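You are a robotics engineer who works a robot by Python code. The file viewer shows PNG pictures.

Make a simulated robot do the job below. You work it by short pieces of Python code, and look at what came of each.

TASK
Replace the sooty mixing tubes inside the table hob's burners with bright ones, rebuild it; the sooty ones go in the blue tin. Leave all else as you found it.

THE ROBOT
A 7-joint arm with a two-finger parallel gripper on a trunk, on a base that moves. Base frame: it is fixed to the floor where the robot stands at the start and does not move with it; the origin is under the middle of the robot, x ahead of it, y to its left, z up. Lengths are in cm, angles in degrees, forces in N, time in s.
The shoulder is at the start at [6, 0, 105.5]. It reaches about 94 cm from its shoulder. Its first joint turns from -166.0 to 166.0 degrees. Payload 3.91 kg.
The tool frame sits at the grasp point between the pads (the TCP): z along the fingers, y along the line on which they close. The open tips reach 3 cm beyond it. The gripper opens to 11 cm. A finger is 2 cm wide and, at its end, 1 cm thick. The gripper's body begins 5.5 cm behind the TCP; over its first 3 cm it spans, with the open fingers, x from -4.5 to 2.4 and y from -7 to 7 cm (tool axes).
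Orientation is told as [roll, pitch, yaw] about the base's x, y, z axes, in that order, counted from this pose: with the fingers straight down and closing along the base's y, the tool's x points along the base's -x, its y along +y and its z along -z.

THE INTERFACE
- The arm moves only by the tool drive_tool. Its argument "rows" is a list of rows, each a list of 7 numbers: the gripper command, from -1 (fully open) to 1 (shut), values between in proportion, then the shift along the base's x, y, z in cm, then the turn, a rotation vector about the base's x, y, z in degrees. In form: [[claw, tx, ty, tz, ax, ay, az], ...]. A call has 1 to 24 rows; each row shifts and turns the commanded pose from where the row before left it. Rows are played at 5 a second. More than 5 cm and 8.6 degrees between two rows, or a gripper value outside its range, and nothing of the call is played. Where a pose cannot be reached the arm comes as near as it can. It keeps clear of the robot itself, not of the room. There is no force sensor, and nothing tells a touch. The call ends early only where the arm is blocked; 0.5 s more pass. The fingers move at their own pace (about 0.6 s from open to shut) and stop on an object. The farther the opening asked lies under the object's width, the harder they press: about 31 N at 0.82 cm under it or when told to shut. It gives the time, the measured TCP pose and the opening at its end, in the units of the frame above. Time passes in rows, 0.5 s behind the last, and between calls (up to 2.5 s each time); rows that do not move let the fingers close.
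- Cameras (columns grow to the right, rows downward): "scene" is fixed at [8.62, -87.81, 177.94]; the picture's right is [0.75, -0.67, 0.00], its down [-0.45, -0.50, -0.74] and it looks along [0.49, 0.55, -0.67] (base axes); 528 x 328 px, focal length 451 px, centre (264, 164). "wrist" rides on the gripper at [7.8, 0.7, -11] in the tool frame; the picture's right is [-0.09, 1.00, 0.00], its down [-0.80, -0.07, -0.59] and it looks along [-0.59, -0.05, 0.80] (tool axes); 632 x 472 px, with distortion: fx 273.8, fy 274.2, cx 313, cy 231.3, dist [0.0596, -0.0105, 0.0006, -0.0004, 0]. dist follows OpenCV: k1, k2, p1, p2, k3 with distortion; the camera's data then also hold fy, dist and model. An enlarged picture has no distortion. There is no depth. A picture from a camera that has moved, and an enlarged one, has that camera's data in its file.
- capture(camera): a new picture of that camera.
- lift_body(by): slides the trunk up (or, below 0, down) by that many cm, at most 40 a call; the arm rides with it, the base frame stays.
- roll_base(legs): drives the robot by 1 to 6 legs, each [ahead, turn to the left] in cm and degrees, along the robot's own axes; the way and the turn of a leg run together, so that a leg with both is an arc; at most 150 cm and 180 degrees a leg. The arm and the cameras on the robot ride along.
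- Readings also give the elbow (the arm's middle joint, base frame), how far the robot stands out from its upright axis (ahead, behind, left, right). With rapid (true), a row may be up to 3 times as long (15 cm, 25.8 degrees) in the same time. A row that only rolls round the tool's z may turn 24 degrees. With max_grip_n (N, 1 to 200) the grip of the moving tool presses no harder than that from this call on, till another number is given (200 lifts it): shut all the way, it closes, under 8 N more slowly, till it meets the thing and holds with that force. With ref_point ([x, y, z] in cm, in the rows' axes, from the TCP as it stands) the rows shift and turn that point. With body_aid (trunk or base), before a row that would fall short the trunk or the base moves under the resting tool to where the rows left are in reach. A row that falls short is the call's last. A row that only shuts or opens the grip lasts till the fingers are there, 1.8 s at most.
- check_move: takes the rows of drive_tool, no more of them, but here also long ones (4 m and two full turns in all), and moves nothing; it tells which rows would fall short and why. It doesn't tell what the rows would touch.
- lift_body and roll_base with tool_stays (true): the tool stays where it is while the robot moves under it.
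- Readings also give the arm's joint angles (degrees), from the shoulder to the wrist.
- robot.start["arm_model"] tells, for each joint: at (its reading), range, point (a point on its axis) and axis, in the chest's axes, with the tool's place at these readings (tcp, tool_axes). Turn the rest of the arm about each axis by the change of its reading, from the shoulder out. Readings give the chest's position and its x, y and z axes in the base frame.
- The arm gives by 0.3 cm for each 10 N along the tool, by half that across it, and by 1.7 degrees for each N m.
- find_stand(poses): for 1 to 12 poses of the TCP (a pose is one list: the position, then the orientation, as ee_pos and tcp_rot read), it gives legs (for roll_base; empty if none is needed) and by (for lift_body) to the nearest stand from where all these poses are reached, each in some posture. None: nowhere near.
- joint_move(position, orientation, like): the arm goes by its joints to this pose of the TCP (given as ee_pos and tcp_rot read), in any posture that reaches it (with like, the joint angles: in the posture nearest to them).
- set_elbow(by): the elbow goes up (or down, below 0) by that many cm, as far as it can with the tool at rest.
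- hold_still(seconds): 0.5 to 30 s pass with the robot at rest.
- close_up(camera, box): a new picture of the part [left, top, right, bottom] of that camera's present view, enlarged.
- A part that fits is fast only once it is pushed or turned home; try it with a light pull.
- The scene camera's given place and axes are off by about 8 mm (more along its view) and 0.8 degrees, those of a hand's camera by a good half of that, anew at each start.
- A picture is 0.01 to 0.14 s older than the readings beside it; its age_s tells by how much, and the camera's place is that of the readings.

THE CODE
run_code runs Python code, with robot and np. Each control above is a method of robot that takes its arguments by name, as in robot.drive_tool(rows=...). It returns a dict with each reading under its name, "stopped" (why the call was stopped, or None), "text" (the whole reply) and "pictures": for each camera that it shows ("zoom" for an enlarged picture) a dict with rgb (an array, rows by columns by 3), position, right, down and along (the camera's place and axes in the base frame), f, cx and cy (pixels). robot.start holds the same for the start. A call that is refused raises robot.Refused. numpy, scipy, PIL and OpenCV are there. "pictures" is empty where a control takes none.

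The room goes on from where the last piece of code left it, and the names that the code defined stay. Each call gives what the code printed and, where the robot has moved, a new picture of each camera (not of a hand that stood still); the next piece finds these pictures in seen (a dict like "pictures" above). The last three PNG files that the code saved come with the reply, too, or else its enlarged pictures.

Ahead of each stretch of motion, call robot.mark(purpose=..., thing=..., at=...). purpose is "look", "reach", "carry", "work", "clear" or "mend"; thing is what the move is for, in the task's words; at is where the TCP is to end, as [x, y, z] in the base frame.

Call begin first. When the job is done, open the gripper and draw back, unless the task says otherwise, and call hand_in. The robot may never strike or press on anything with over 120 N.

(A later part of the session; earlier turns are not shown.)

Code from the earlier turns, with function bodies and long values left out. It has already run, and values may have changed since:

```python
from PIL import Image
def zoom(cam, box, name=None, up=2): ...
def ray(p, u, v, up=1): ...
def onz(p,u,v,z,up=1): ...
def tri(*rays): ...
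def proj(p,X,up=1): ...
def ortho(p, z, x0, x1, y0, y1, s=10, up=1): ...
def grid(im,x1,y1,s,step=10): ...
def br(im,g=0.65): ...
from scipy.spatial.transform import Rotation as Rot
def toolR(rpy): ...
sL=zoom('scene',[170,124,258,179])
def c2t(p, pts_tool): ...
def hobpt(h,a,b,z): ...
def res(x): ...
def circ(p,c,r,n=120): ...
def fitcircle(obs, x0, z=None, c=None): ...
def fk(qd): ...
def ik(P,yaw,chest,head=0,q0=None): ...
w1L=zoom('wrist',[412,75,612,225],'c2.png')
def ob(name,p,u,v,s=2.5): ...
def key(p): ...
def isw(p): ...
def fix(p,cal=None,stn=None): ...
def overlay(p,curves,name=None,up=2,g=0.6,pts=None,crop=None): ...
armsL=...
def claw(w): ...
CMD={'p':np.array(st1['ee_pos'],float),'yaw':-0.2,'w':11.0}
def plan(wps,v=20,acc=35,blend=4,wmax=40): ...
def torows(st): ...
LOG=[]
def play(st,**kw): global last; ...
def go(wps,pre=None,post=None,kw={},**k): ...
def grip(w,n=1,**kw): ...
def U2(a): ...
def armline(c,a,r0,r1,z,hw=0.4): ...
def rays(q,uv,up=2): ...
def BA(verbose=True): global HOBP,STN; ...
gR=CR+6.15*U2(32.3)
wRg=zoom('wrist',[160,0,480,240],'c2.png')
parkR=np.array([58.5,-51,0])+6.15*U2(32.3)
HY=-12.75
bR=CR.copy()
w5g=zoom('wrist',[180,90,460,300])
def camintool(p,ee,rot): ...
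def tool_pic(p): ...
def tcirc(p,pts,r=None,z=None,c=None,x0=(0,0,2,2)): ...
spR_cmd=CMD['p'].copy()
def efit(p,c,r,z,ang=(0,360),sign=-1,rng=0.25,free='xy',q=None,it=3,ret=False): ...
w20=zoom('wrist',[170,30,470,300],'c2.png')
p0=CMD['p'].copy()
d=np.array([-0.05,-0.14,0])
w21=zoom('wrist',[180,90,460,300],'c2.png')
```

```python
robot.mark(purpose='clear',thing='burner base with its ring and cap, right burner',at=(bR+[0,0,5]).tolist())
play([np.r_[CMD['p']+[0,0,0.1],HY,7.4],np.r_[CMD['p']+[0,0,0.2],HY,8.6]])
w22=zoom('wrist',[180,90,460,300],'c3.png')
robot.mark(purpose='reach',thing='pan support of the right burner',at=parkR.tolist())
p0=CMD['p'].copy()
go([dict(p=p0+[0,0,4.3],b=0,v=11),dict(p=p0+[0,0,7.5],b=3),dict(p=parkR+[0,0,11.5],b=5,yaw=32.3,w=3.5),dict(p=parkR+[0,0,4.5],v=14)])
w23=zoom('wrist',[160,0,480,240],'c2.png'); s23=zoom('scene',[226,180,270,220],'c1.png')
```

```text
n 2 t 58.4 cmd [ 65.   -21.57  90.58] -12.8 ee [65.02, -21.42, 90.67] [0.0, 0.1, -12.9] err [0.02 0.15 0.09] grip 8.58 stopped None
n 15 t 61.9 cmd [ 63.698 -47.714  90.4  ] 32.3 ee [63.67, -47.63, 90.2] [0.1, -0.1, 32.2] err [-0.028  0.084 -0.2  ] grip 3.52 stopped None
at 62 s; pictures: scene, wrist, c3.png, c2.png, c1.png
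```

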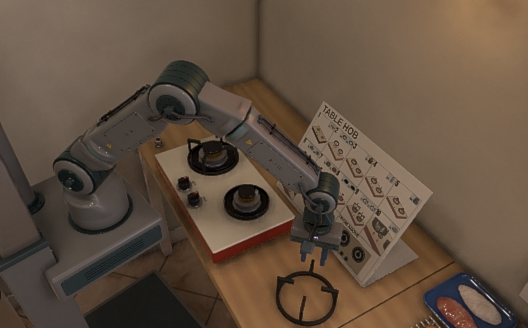

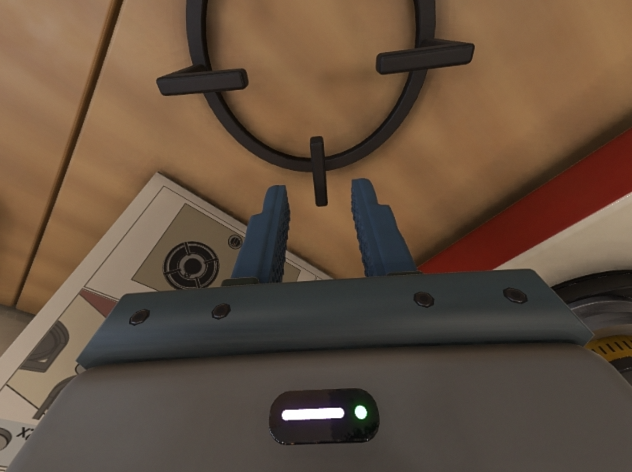

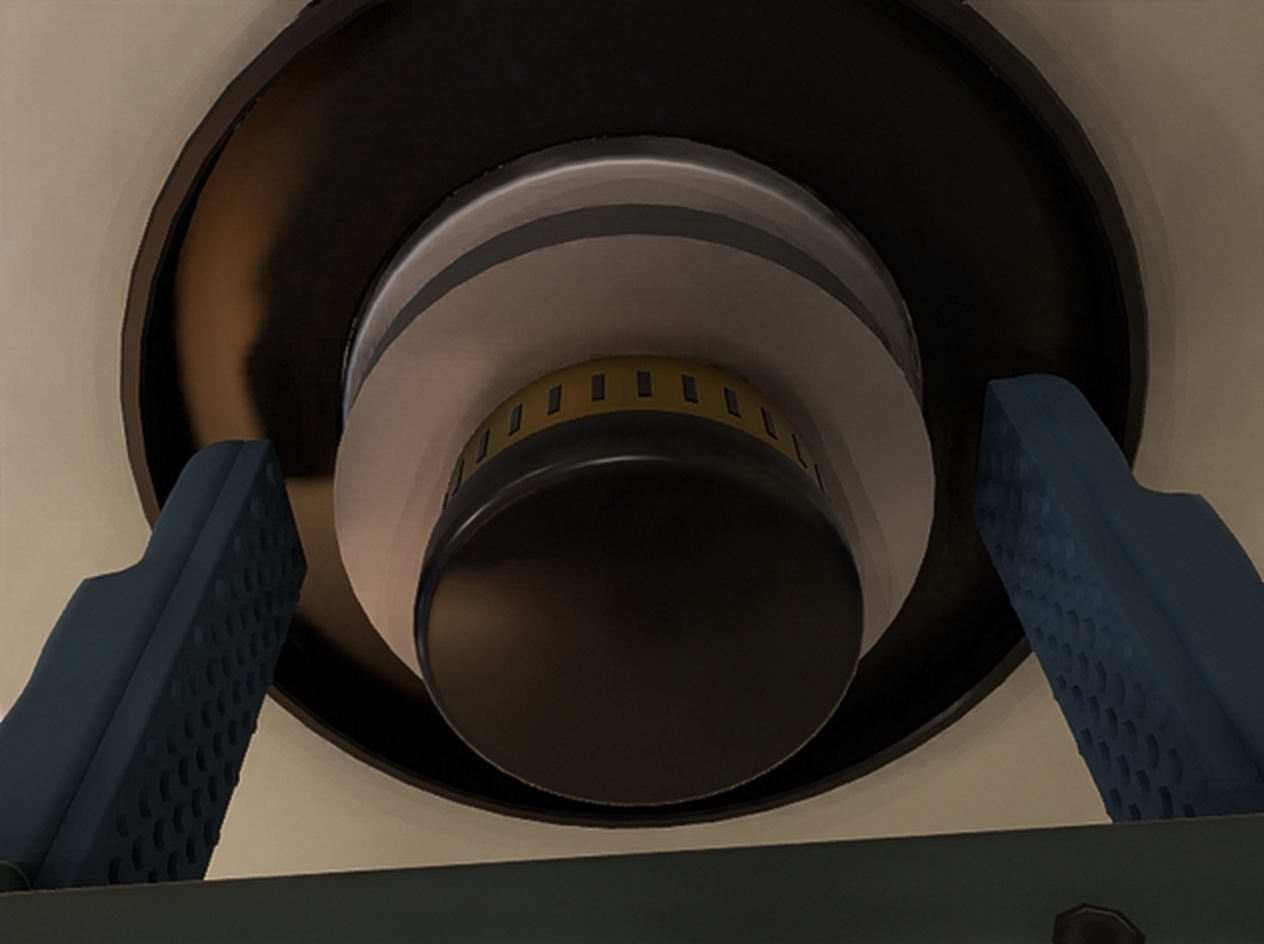

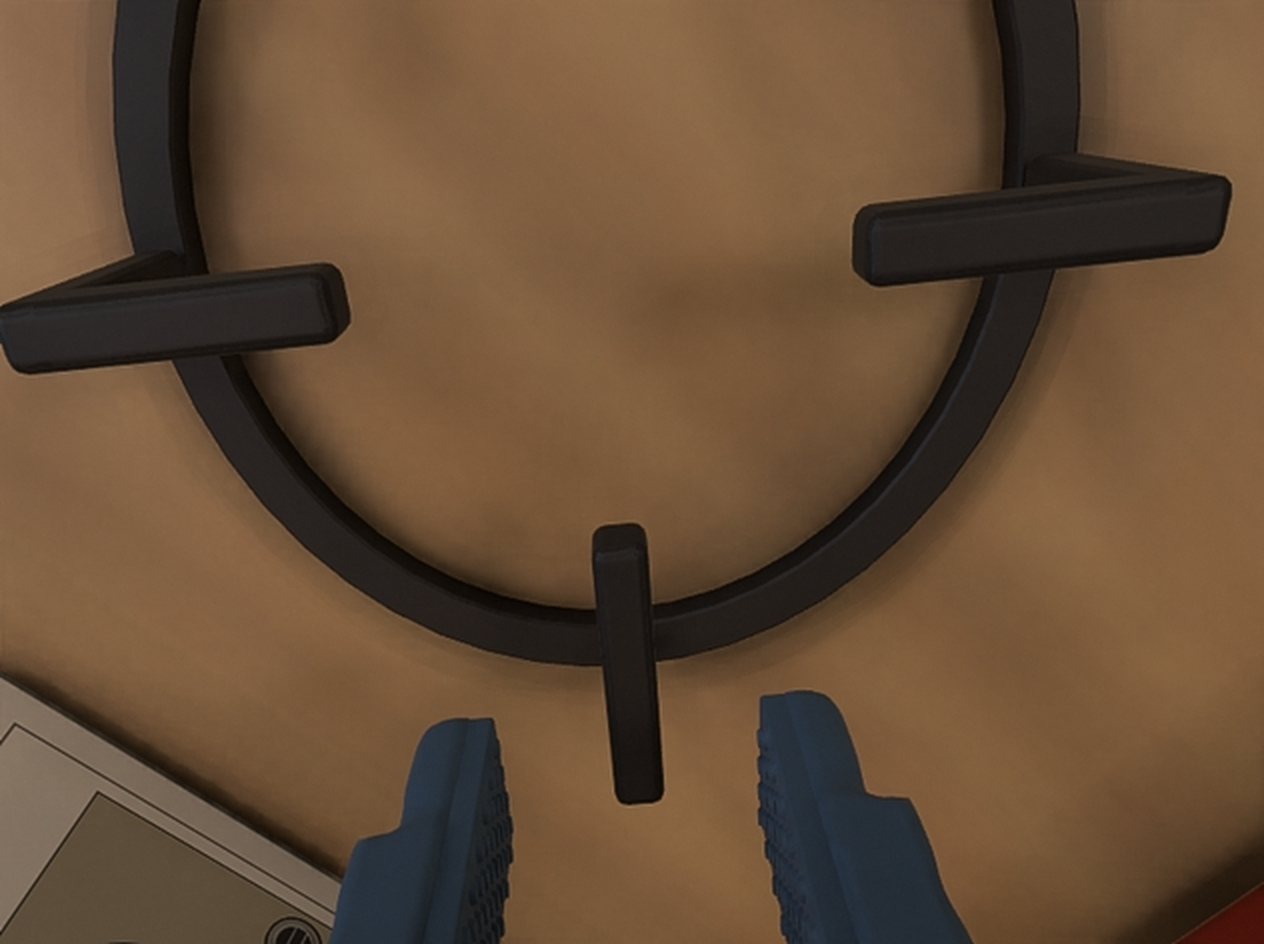

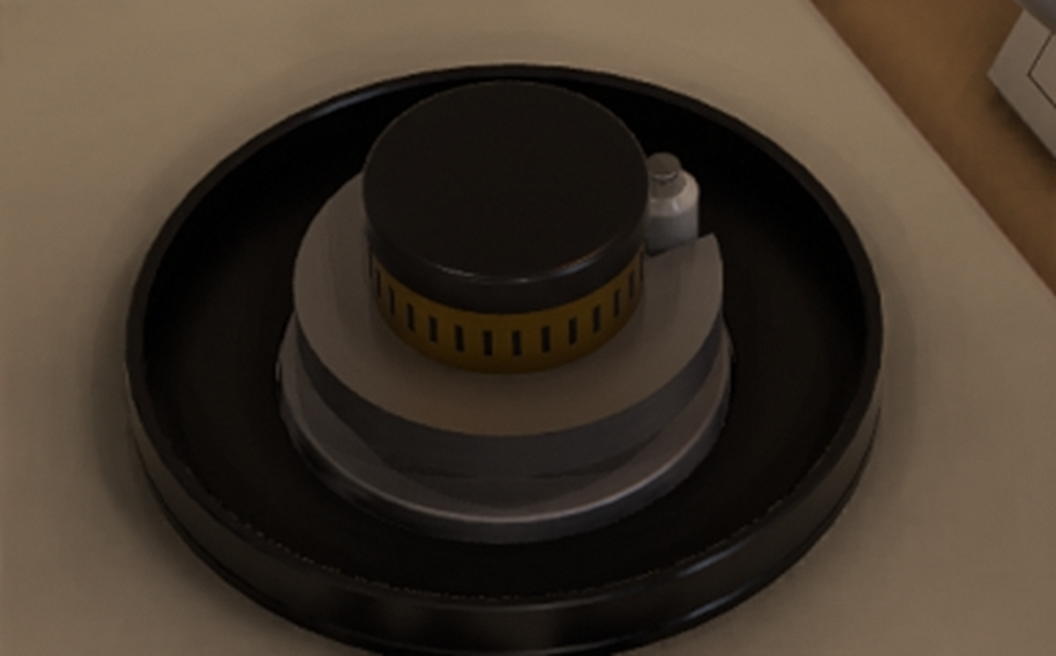

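```python
go([dict(p=parkR+[-0.03,0,0.15],w=3.0,v=9)],post=[1.5,0])
w24=zoom('wrist',[160,0,480,240])
assert 0.6<last['grip_width']<0.95
robot.mark(purpose='carry',thing='pan support of the right burner',at=gR.tolist())
p0=CMD['p'].copy()
go([dict(p=p0+[0,0,1.5],b=0,v=7),dict(p=p0+[0,0,13.5],b=6),dict(p=gR+[0,0,8.5],b=2.5),dict(p=gR+[0,0,2.8],v=9)],v=18,acc=30)
w25=zoom('wrist',[130,0,500,278],'c2.png'); s25=zoom('scene',[203,165,291,225],'c1.png')
Image.fromarray(np.vstack([br(wRg['rgb']),br(w24['rgb'])])).save('c3.png')
```

```text
n 6 t 64.4 cmd [ 63.668 -47.714  86.05 ] 32.3 ee [63.83, -47.72, 86.0] [0.1, -0.1, 32.3] err [ 0.162 -0.006 -0.05 ] grip 0.8 stopped None
n 18 t 68.5 cmd [ 70.248 -18.144  94.7  ] 32.3 ee [70.22, -17.88, 94.69] [0.1, -0.3, 32.3] err [-0.028  0.264 -0.01 ] grip 0.8 stopped None
at 68 s; pictures: scene, wrist, c2.png, c1.png, c3.png
```

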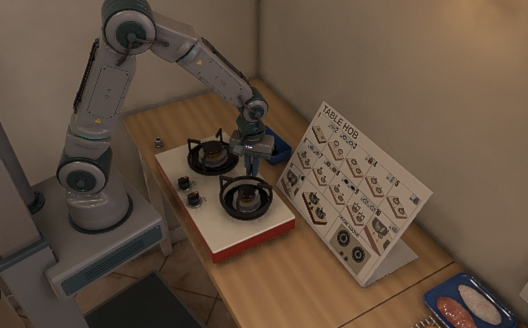

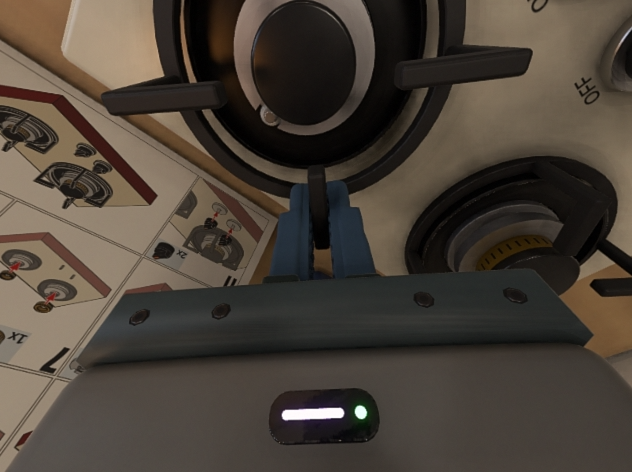

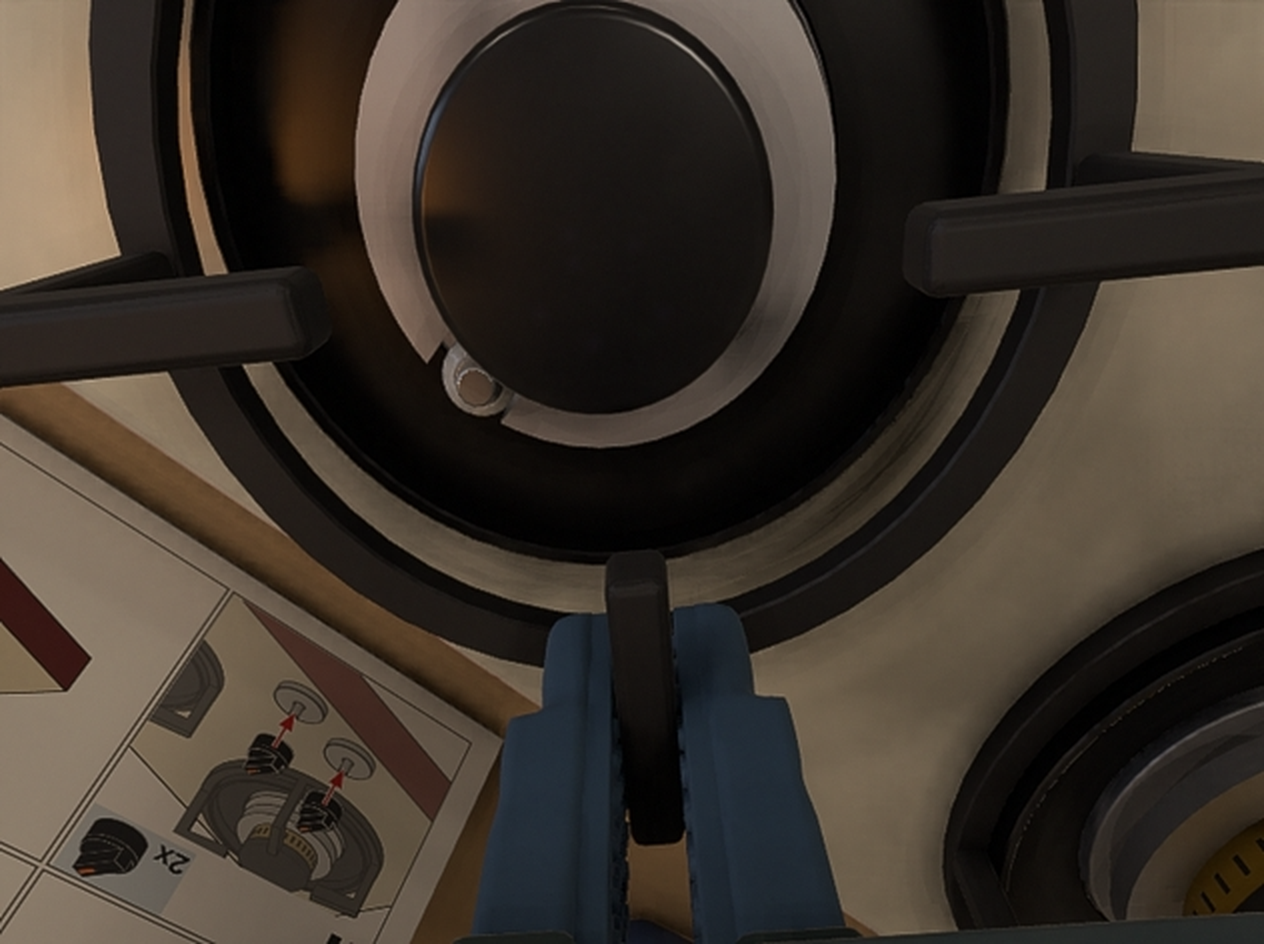

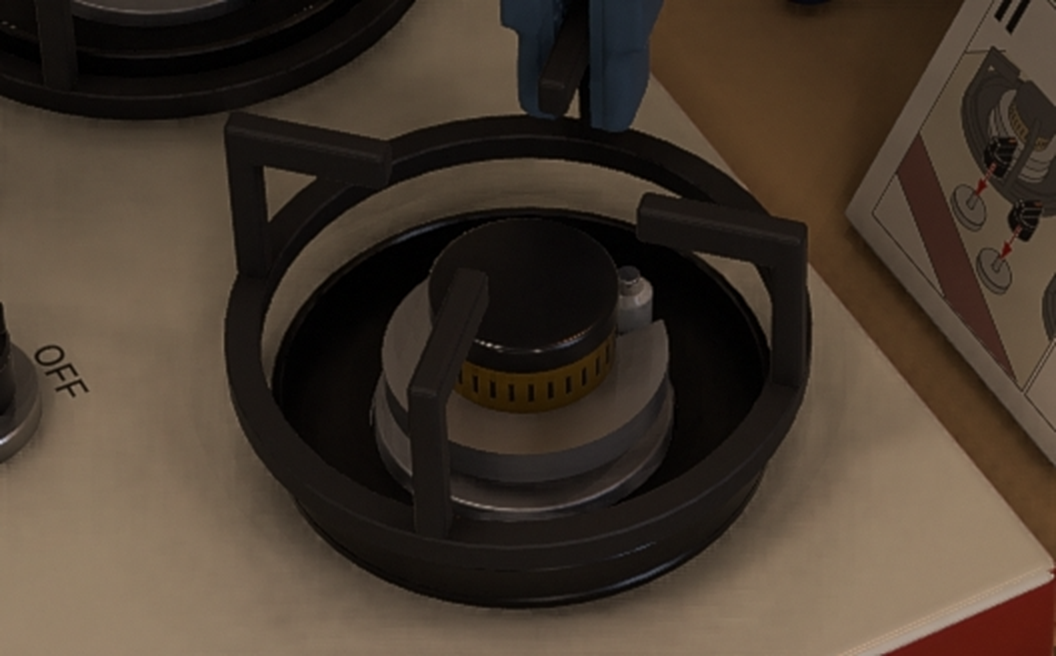

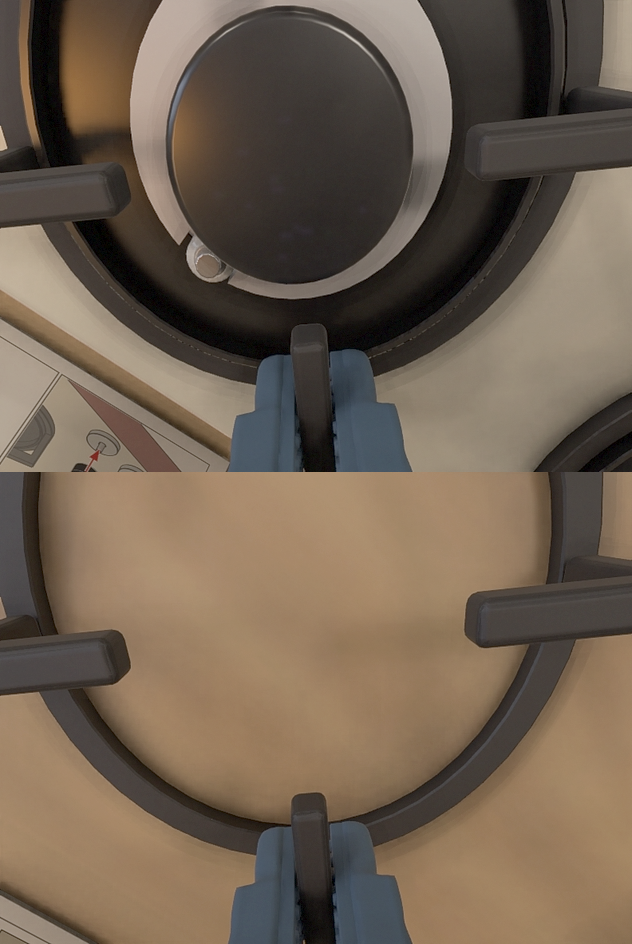

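```python
print('ring inner bottom on table',efit(w24,(6.1,0),6.5,86.0-80.0,ang=[(95,165),(195,265)],free='xyr',rng=0.35))
def tiltfit(p,r,z0,ang,sign,x0=6.1):
    # circle hinged at the grip (tool x=0,z=0), drooping by angle t
    out=[]
    for t in (0,1,2,3,4):
        q=tool_pic(p); R=Rot.from_euler('y',-t,degrees=True).as_matrix()  # ring frame -> tool
        q2=dict(q); q2['position']=R.T@q['position']
        for k in ('right','down','along'): q2[k]=R.T@q[k]
        v,n,e=efit(p,(x0,0),r,z0,ang=ang,sign=sign,free='xyr',q=q2,rng=0.3); out.append((t,v,R@v[:3],n,e))
    return out
for o in tiltfit(w25,6.5,6.0,[(65,88),(110,165),(195,255),(275,295)],-1): print(o)
print('tray',efit(w25,(6.1,-0.25),6.24,94.69-87.55,ang=[(65,88),(110,170),(190,255),(275,295)],free='xyr',sign=1,rng=0.25))
print('base',efit(w25,(6.1,-0.25),3.56,94.69-88.6,ang=[(70,210),(245,290)],free='xyr',sign=-1,rng=0.3))
print('base ref',efit(wRg,(6.1,0),3.56,91.89-88.6,ang=[(70,210),(245,290)],free='xyr',sign=-1,rng=0.3))
```

```text
ring inner bottom on table (array([ 6.011, -0.01 ,  6.   ,  6.482]), 47, 0.006)
(0, array([ 5.776, -0.   ,  6.   ,  6.406]), array([ 5.776, -0.   ,  6.   ]), 52, 0.005)
(1, array([ 5.919, -0.   ,  6.   ,  6.444]), array([ 5.813, -0.   ,  6.102]), 52, 0.007)
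(2, array([ 6.066, -0.001,  6.   ,  6.485]), array([ 5.853, -0.001,  6.208]), 51, 0.005)
(3, array([6.211, 0.   , 6.   , 6.523]), array([5.889, 0.   , 6.317]), 51, 0.008)
(4, array([ 6.36 , -0.002,  6.   ,  6.566]), array([ 5.926, -0.002,  6.429]), 51, 0.005)
tray (array([ 6.227, -0.189,  7.14 ,  6.309]), 53, 0.006)
base (array([ 6.142, -0.26 ,  6.09 ,  3.588]), 62, 0.004)
base ref (array([ 5.955, -0.095,  3.29 ,  3.542]), 62, 0.004)
at 68 s; pictures: none, as the robot has not moved
```

```python
CMD['tilt']=0.0
def Rof(yaw,tilt): return Rot.from_euler('z',yaw,degrees=True)*Rot.from_euler('y',tilt,degrees=True)
def play(st,tilt=None,tn=3,t0=0,**kw):
    global last
    st=np.array(st,float); n=len(st)
    tl=np.full(n,CMD['tilt']) if tilt is None else CMD['tilt']+(tilt-CMD['tilt'])*np.clip((np.arange(n)+1-t0)/tn,0,1)
    for i in range(0,n,24):
        part=st[i:i+24]; rows=[]; pp=CMD['p'].copy(); Rp=Rof(CMD['yaw'],CMD['tilt'])
        for s_,t in zip(part,tl[i:i+24]):
            Rn=Rof(s_[3],t); rows.append([claw(s_[4]),*(s_[:3]-pp).tolist(),*np.degrees((Rn*Rp.inv()).as_rotvec()).tolist()]); pp=s_[:3]; Rp=Rn
        last=robot.drive_tool(rows=rows,**kw)
        CMD.update(p=part[-1,:3].copy(),yaw=float(part[-1,3]),w=float(part[-1,4]),tilt=float(tl[i:i+24][-1]))
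        LOG.append((dict(CMD),last['ee_pos'],last['tcp_rot']))
        print('n',len(part),'t',last['t'],'cmd',CMD['p'],round(CMD['yaw'],1),CMD['tilt'],'ee',last['ee_pos'],last['tcp_rot'],'err',np.array(last['ee_pos'])-CMD['p'],'grip',last['grip_width'],'stopped',last['stopped'])
        if last['stopped']: print(last['text']); raise RuntimeError('stopped')
    return last
Rt=toolR(last['tcp_rot'])
tray_rel=Rt@np.array([6.2,-0.2,7.14]); ring_rel=-6.07*U2(32.3)
d=tray_rel-ring_rel; d[2]=0; print(d)
p0=CMD['p'].copy()
go([dict(p=p0+d+[0,0,-0.7],v=3,b=0.3),dict(p=[p0[0]+d[0],p0[1]+d[1],91.85],v=3)],kw=dict(tilt=2.2,tn=2))
w26=zoom('wrist',[160,0,480,240],'c2.png'); s26=zoom('scene',[203,170,291,225],'c1.png')
```

```text
[ 0.022 -0.208  0.   ]
n 6 t 70.0 cmd [ 70.27  -18.352  91.85 ] 32.3 2.2 ee [70.3, -18.22, 91.99] [0.0, 2.3, 32.2] err [0.03  0.132 0.14 ] grip 0.8 stopped None
at 70 s; pictures: scene, wrist, c2.png, c1.png
```

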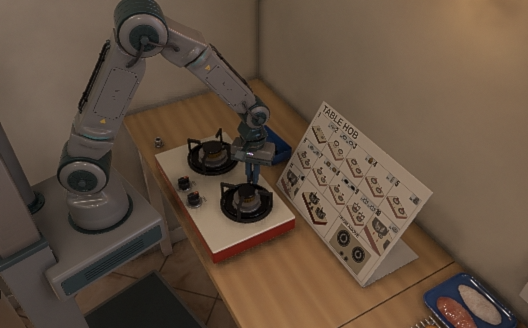

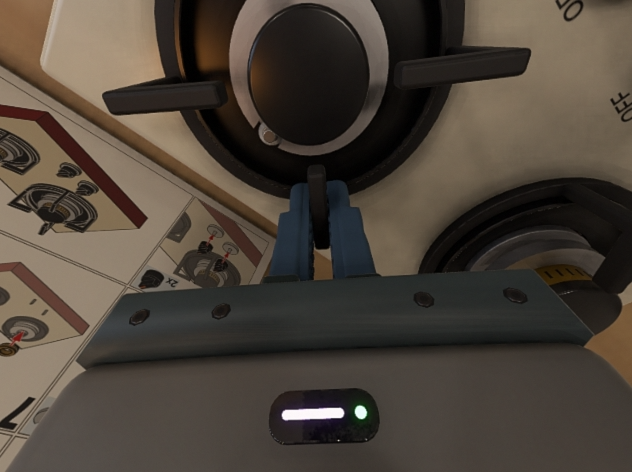

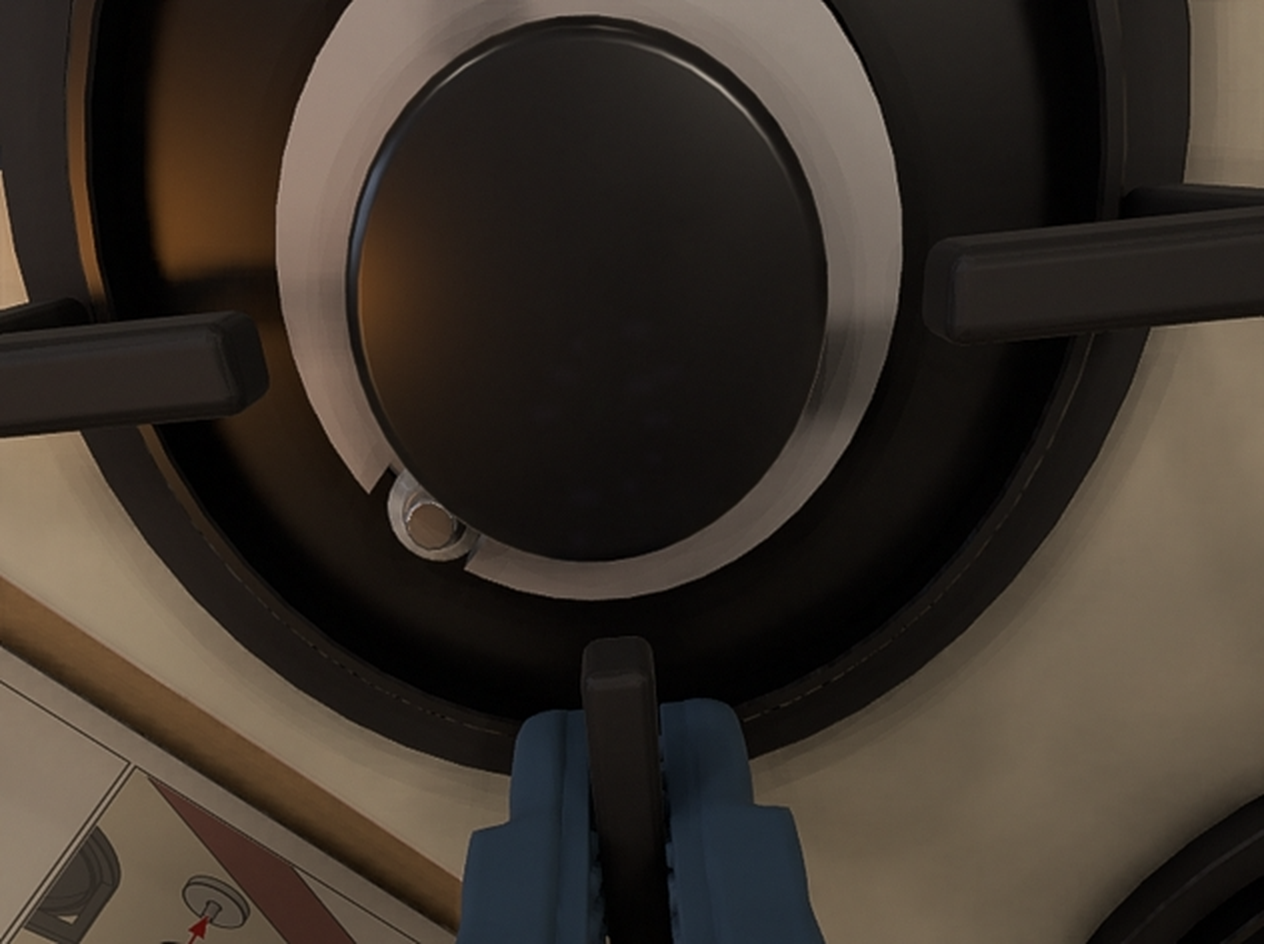

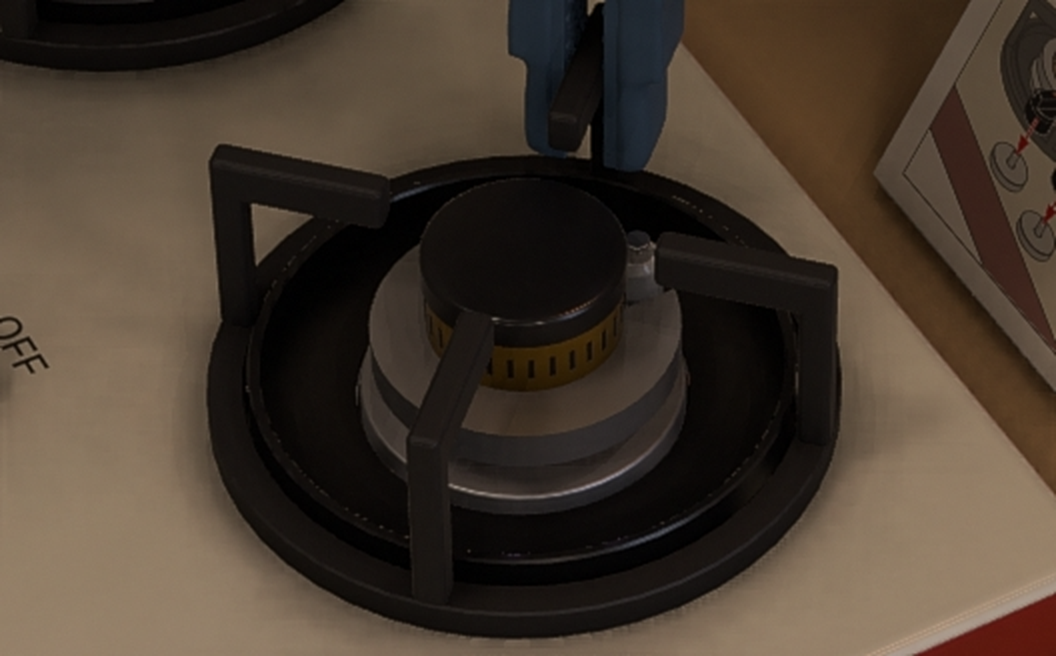

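```python
capL=fitcircle([(w1L,[(473,625),(530,520),(700,442),(800,480),(818,540),(770,650),(590,748),(490,715)],2),(sL,[(391,272),(420,222),(508,195),(590,217),(625,265),(595,315),(510,340),(430,322)],2)],[70,0,3],z=90.87);print('capL',capL)
baseL=fitcircle([(w1L,[(342,610),(360,690),(380,495),(480,395),(660,331),(770,367),(811,460)],2),(sL,[(349,345),(370,292),(375,400),(450,438),(520,443),(620,417),(678,335)],2)],[70,0,88,4]);print('baseL',baseL)
baseL=fitcircle([(w1L,[(342,610),(360,690),(380,495),(480,395),(660,331),(770,367),(811,460)],2),(sL,[(349,345),(370,292),(375,400),(450,438),(520,443),(620,417),(678,335)],2)],[70,0,4],z=88.6);print('baseL',baseL)
A=np.array([onz(fix(sL),u,v,92.1,2) for u,v in [(222,176),(361,200),(608,50),(560,138),(803,280),(655,257),(400,425),(448,327)]]); print(A,A.mean(0), np.degrees(np.arctan2(*(A[2]-A[6])[1::-1])))
A=np.array([onz(fix(w1L),*a,92.1,2) for a,b in armsL]); print(A)
```

```text
capL (array([69.888, -0.044, 90.87 ,  2.936]), np.float64(0.13761353345445348))
baseL (array([70.022,  0.067, 88.429,  4.221]), np.float64(0.07441178973702645))
baseL (array([69.918, -0.074, 88.6  ,  4.204]), np.float64(0.11147399254466261))
[[65.848  6.427 92.1  ]
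 [67.896  3.279 92.1  ]
 [76.464  4.052 92.1  ]
 [73.218  1.933 92.1  ]
 [74.182 -6.636 92.1  ]
 [72.006 -3.469 92.1  ]
 [63.416 -4.369 92.1  ]
 [66.504 -2.197 92.1  ]] [69.942 -0.122 92.1  ] 32.83946630674354
[[63.292 -4.254 92.1  ]
 [66.614 -2.155 92.1  ]
 [65.705  6.598 92.1  ]
 [67.755  3.115 92.1  ]
 [76.498  4.08  92.1  ]
 [73.22   2.092 92.1  ]]
at 70 s; pictures: none, as the robot has not moved
```

```python
robot.mark(purpose='clear',thing='pan support of the right burner',at=(gR+[0,0,5]).tolist())
grip(3.0,1)
CL=np.array([69.92,-0.1,0]); gL=CL+6.9*U2(32.5); gL[2]=91.2
robot.mark(purpose='reach',thing='pan support of the left burner',at=gL.tolist())
p0=CMD['p'].copy()
go([dict(p=p0+[0,0,3],b=0,v=12),dict(p=p0+[0,0,7.5],b=4),dict(p=gL+[0,0,9],b=3.5,w=3.5),dict(p=gL+[0,0,5.3],v=12)],kw=dict(tilt=0.0,tn=4,t0=2))
w27=zoom('wrist',[130,0,500,278]); s27=zoom('scene',[203,170,291,225],'c1.png')
overlay(w27,[circ(0,(CL[0],CL[1],88.6),4.2),circ(0,(CL[0],CL[1],90.87),2.92)]+[armline(CL,32.3+90*i,3.8,8.1,92.1) for i in range(4)],'c2.png');
```

```text
n 1 t 70.6 cmd [ 70.27  -18.352  91.85 ] 32.3 2.2 ee [70.27, -18.22, 91.9] [0.0, 2.3, 32.2] err [-0.     0.132  0.05 ] grip 3.01 stopped None
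n 13 t 73.6 cmd [75.739  3.607 96.5  ] 32.3 0.0 ee [75.51, 3.7, 96.38] [0.1, -0.1, 32.2] err [-0.229  0.093 -0.12 ] grip 3.41 stopped None
at 74 s; pictures: scene, wrist, c1.png, c2.png
```

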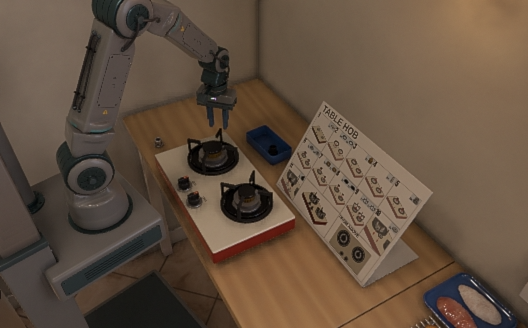

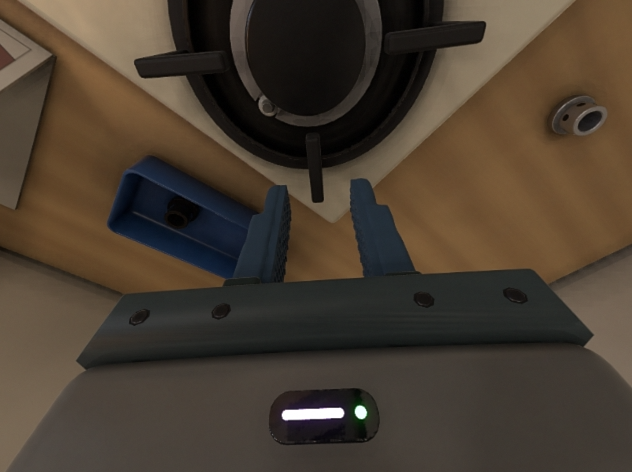

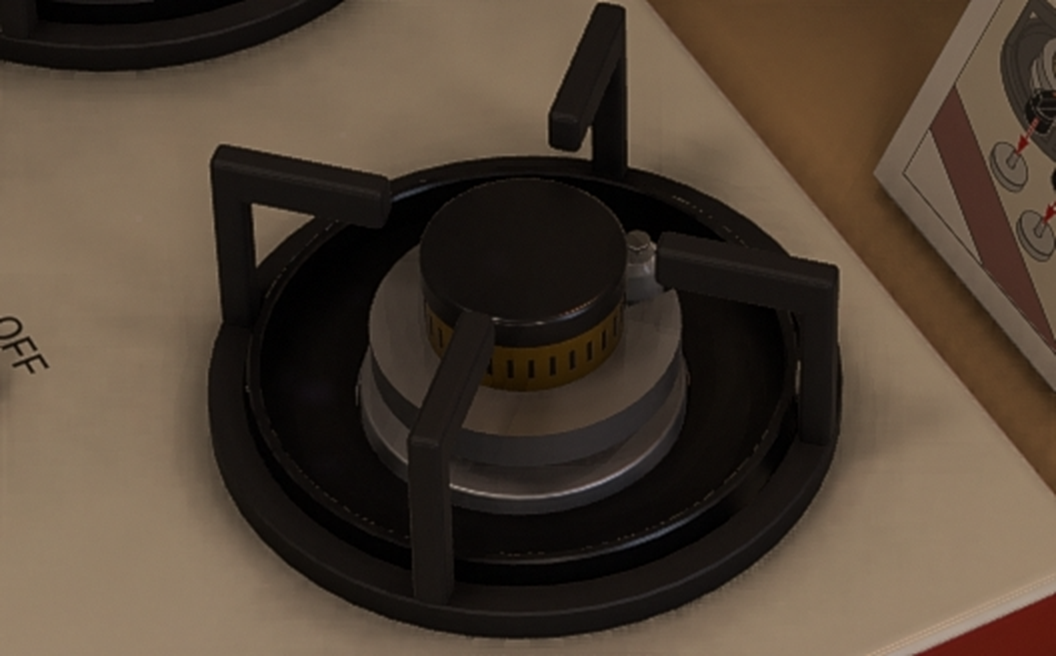

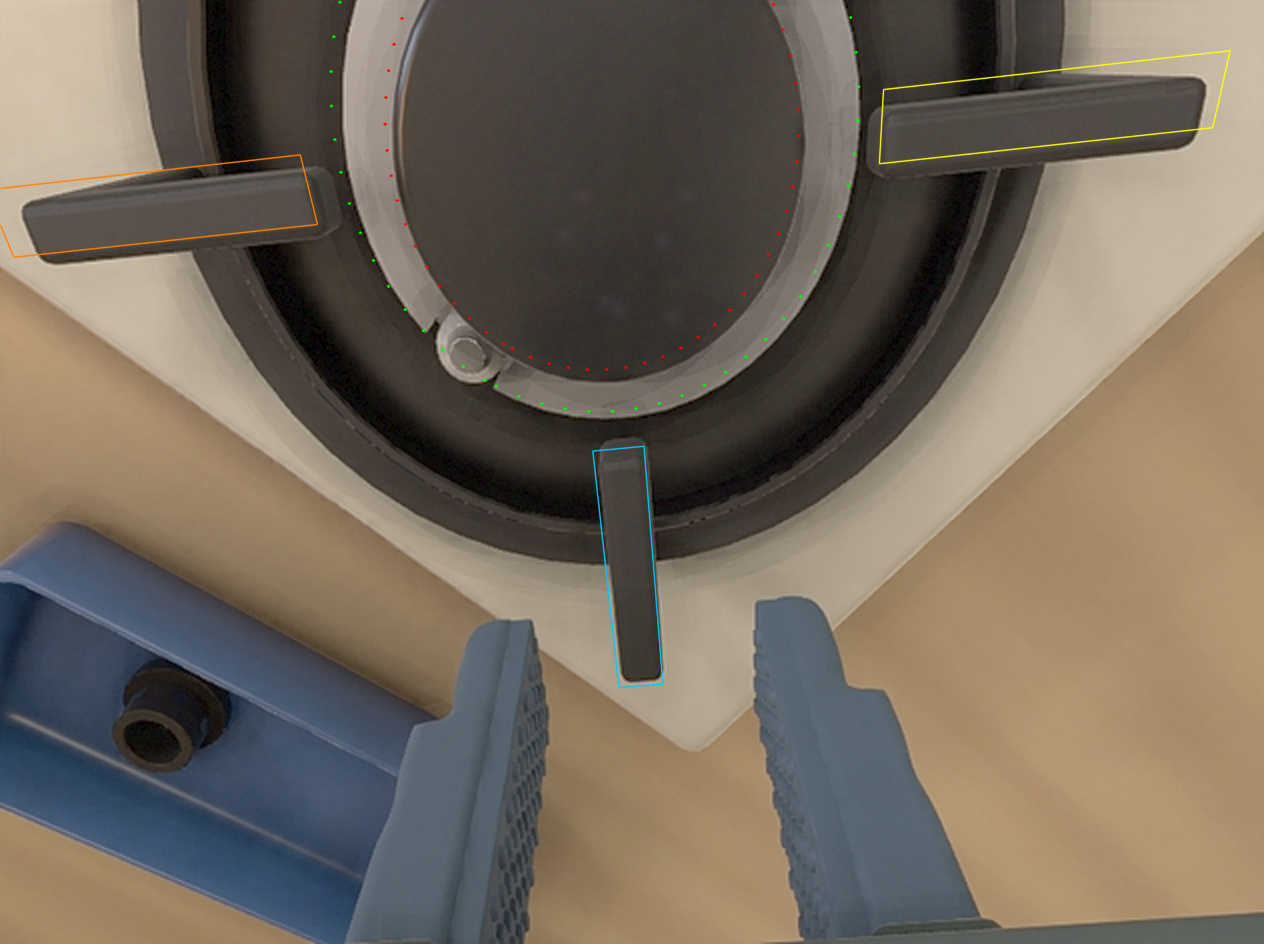

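```python
def tz(p,u,v,z,up=2):
    q=tool_pic(p); d=rays(q,[(u,v)],up)[0]; return q['position']+d*(z-q['position'][2])/d[2]
ee=np.array(last['ee_pos']); Rt=toolR(last['tcp_rot'])
A=np.array([tz(w27,*uv,ee[2]-91.95) for uv in [(641,681),(622,460),(1195,110),(888,140),(33,233),(322,203)]]); print(A)
cen=ee+Rt@A[2:].mean(0); print('centre',cen)
b=efit(w27,(6.7,-0.2),4.2,ee[2]-88.5,ang=[(80,210),(245,280)],free='xyr',sign=-1,rng=0.3); print(b, ee+Rt@b[0][:3])
yoff=A[:2,1].mean(); print(yoff)
tgt=CMD['p']+yoff*U2(122.3)+ (6.85-A[2:,0].mean())*U2(32.3); tgt[2]=91.25; print(tgt)
go([dict(p=tgt,w=3.0,v=9)],post=[1.5,0])
gL_cmd=CMD['p'].copy(); gL_ee=np.array(last['ee_pos'])
w28=zoom('wrist',[130,0,500,278],'c2.png'); s28=zoom('scene',[170,124,258,179],'c1.png')
```

```text
[[-1.166 -0.178  4.43 ]
 [ 2.863 -0.166  4.43 ]
 [ 6.703  7.614  4.43 ]
 [ 6.724  3.681  4.43 ]
 [ 6.676 -7.951  4.43 ]
 [ 6.676 -3.902  4.43 ]]
centre [69.921  0.025 91.938]
(array([ 6.679, -0.149,  7.88 ,  4.148]), 56, 0.006) [69.942  0.034 88.488]
-0.17158024235629998
[75.962  3.545 91.25 ]
n 7 t 75.7 cmd [75.962  3.545 91.25 ] 32.3 0.0 ee [76.06, 3.57, 91.45] [0.0, 0.0, 31.9] err [0.098 0.025 0.2  ] grip 0.76 stopped None
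at 76 s; pictures: scene, wrist, c2.png, c1.png
```

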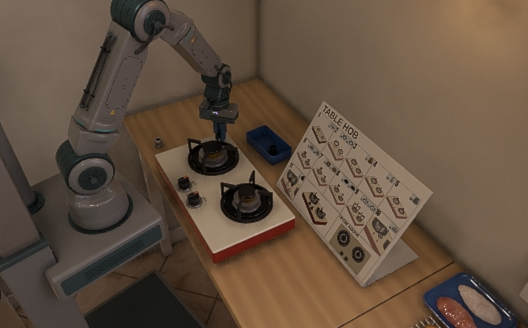

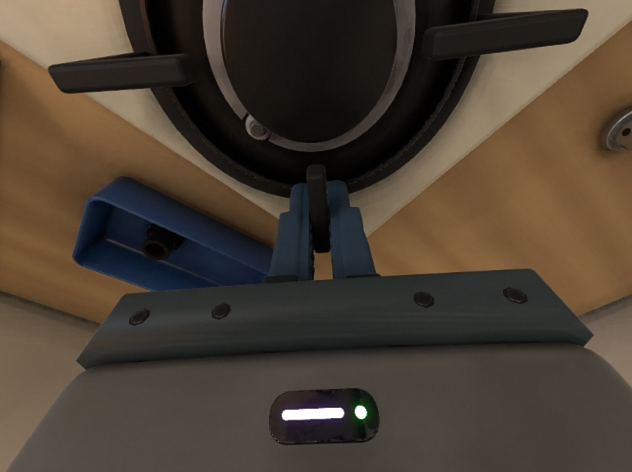

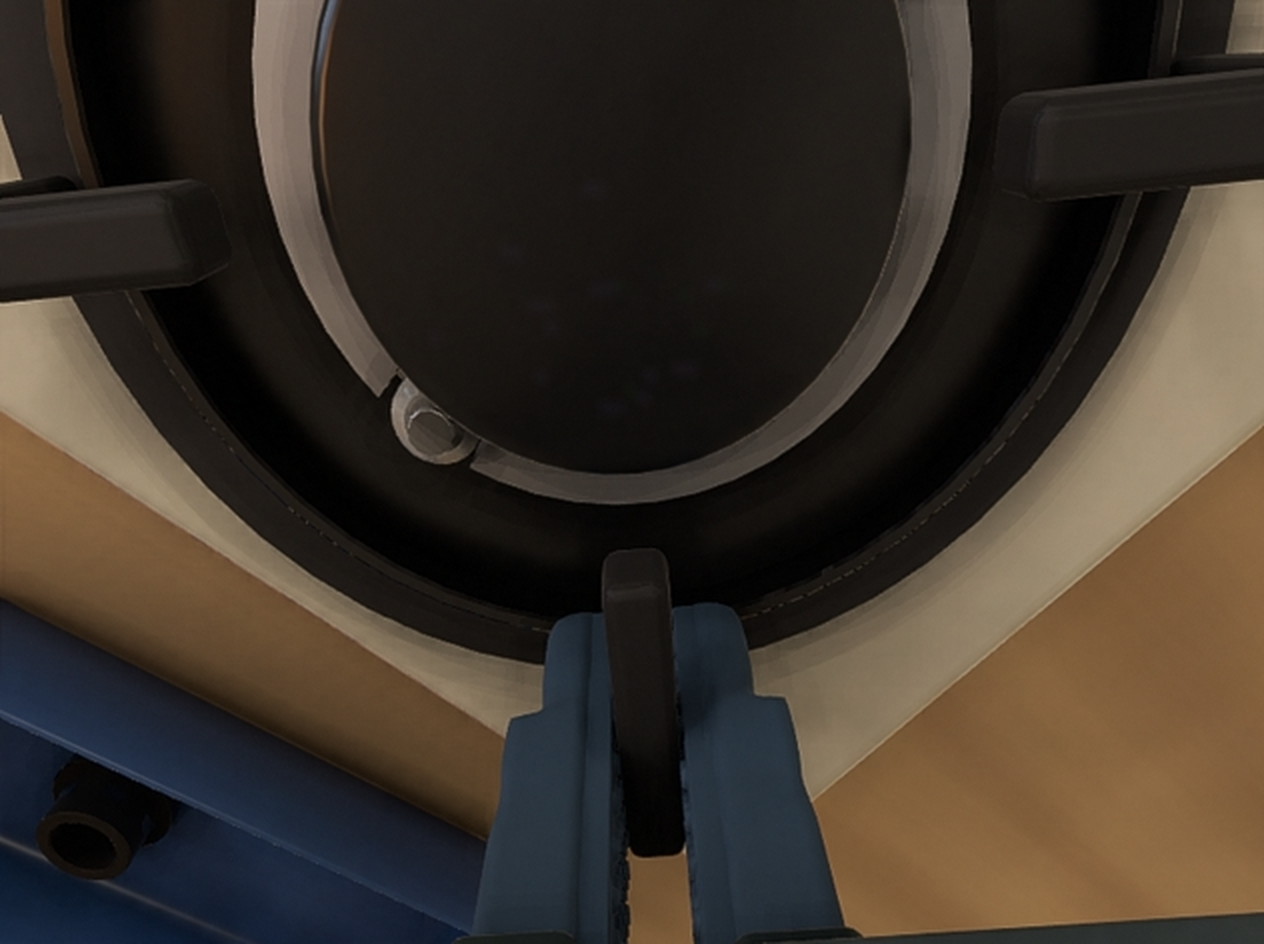

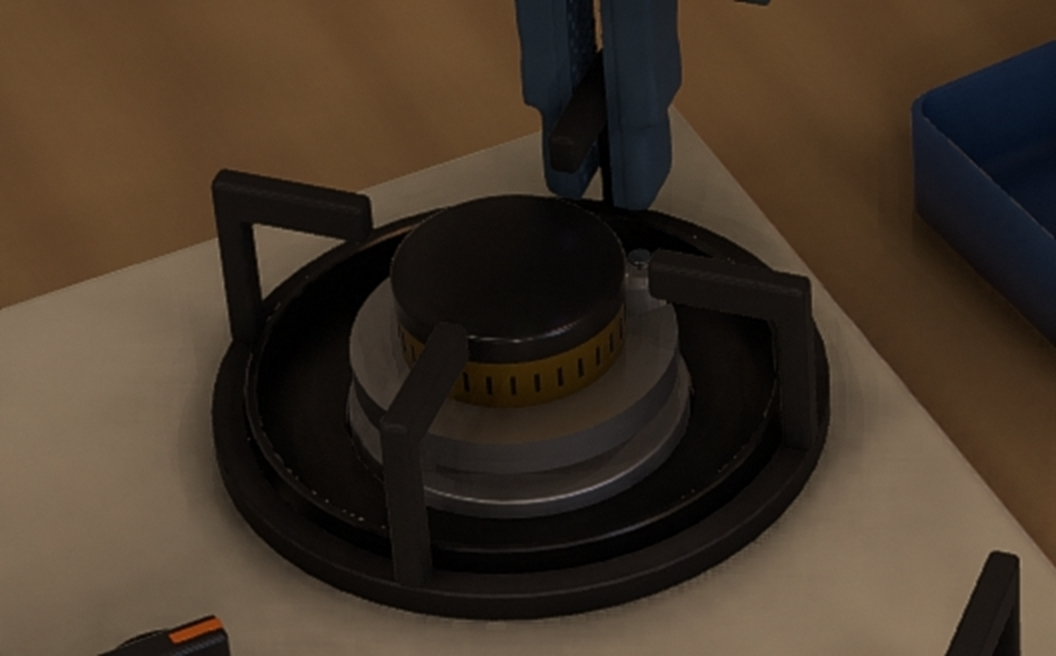

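```python
CL=np.array([69.93,0.03,0])
parkL=np.array([90.2,18.4,0])+6.9*U2(32.3); parkL[2]=85.45
robot.mark(purpose='carry',thing='pan support of the left burner',at=parkL.tolist())
p0=CMD['p'].copy()
wps=[dict(p=p0+[0,0,2],b=0,v=5),dict(p=p0+[0,0,9],b=2.8,v=13),dict(p=parkL+[0,0,13],b=6),dict(p=parkL+[0,0,1.2],b=0,v=14),dict(p=parkL,v=3)]
st=plan(wps,v=19); print(len(st)); chk=robot.check_move(rows=torows(st)[:24]); print(chk['text']); assert 'every row' in chk['text']
play(st,tilt=2.0,tn=8,t0=8)
w29=zoom('wrist',[130,0,500,278],'c2.png'); s29=zoom('scene',[140,70,290,180],'c1.png')
```

```text
20
every row is in reach
n 20 t 80.1 cmd [96.032 22.087 85.45 ] 32.3 2.0 ee [96.13, 22.02, 85.54] [-0.1, 2.6, 32.4] err [ 0.098 -0.067  0.09 ] grip 0.78 stopped None
at 80 s; pictures: scene, wrist, c2.png, c1.png
```

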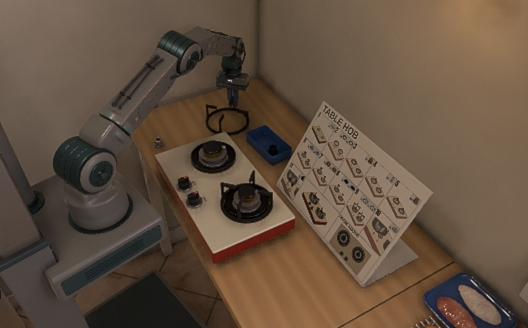

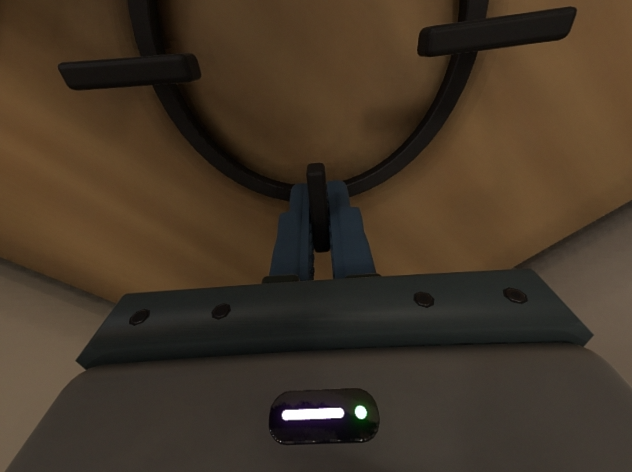

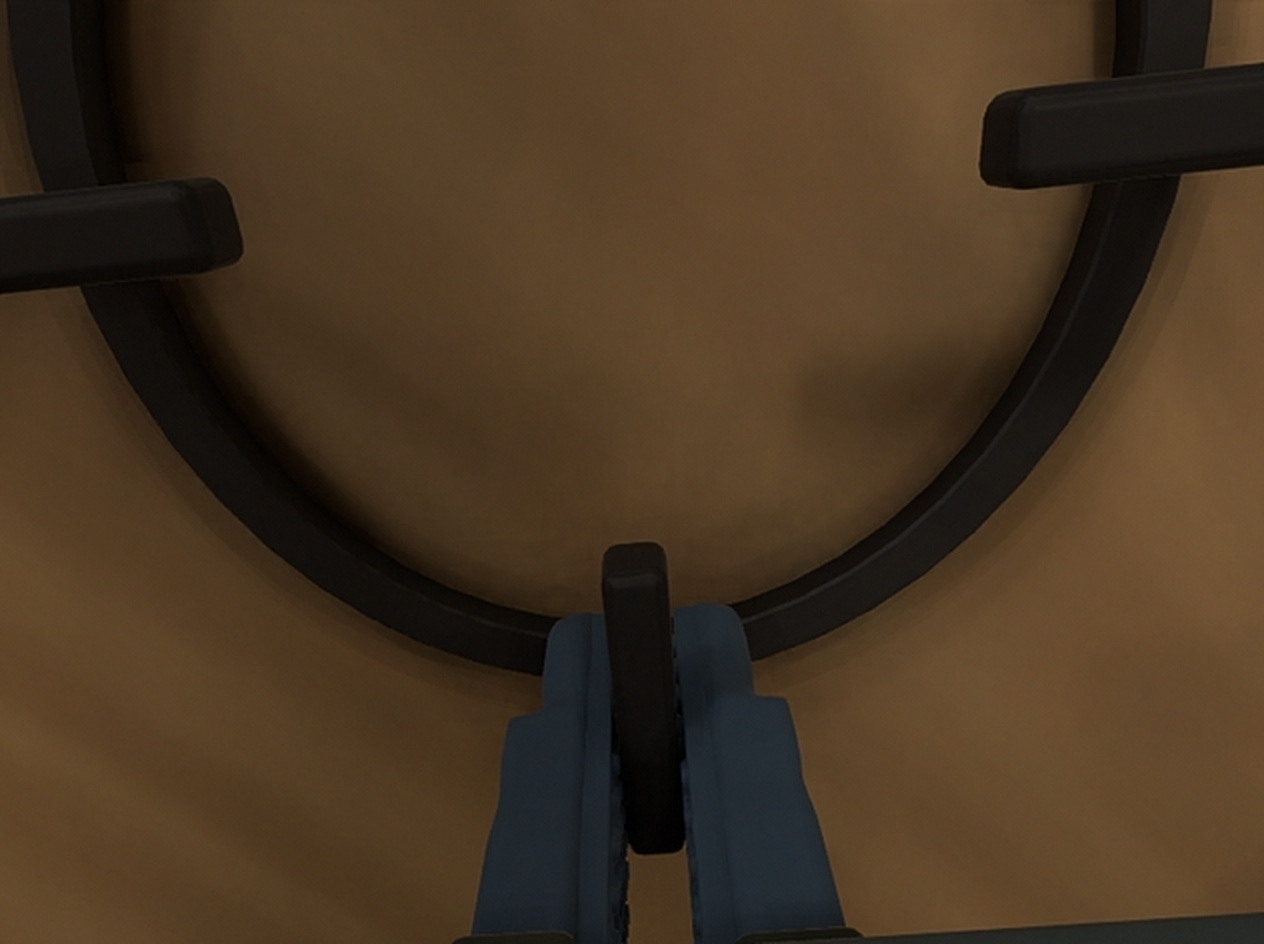

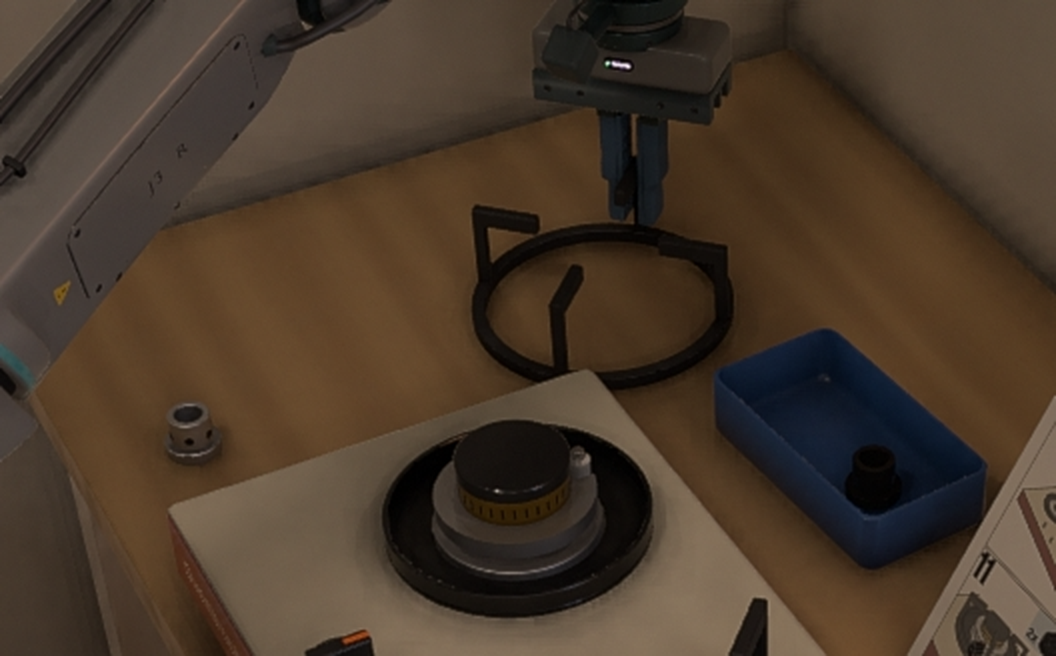

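```python
parkL_cmd=CMD['p'].copy(); parkL_ee=np.array(last['ee_pos'])
robot.mark(purpose='clear',thing='pan support of the left burner',at=(parkL+[0,0,5]).tolist())
grip(3.0,1)
bL=CL.copy(); bL[2]=90.5
robot.mark(purpose='reach',thing='burner base with its ring and cap, left burner',at=bL.tolist())
p0=CMD['p'].copy()
go([dict(p=p0+[0,0,4.5],b=0,v=14),dict(p=p0+[0,0,12],b=7),dict(p=bL+[0,0,8.5],yaw=HY,w=9.9,b=4),dict(p=bL+[0,0,3.8],v=12)],kw=dict(tilt=0.0,tn=4,t0=4))
w30=zoom('wrist',[170,40,470,300],'c2.png'); s30=zoom('scene',[170,124,258,179],'c1.png')
ee=np.array(last['ee_pos']); b=efit(w30,(0,0),4.15,ee[2]-88.5,ang=[(-110,110)],free='xyr',sign=-1,rng=0.3); print(b)
```

```text
n 1 t 80.6 cmd [96.032 22.087 85.45 ] 32.3 2.0 ee [96.13, 22.02, 85.53] [0.1, 2.2, 32.4] err [ 0.098 -0.067  0.08 ] grip 3.0 stopped None
n 17 t 84.3 cmd [69.93  0.03 94.3 ] -12.8 0.0 ee [69.99, 0.07, 94.31] [-0.3, 0.1, -12.5] err [0.06 0.04 0.01] grip 9.88 stopped None
(array([-0.039, -0.117,  5.81 ,  4.129]), 71, 0.007)
at 84 s; pictures: scene, wrist, c2.png, c1.png
```

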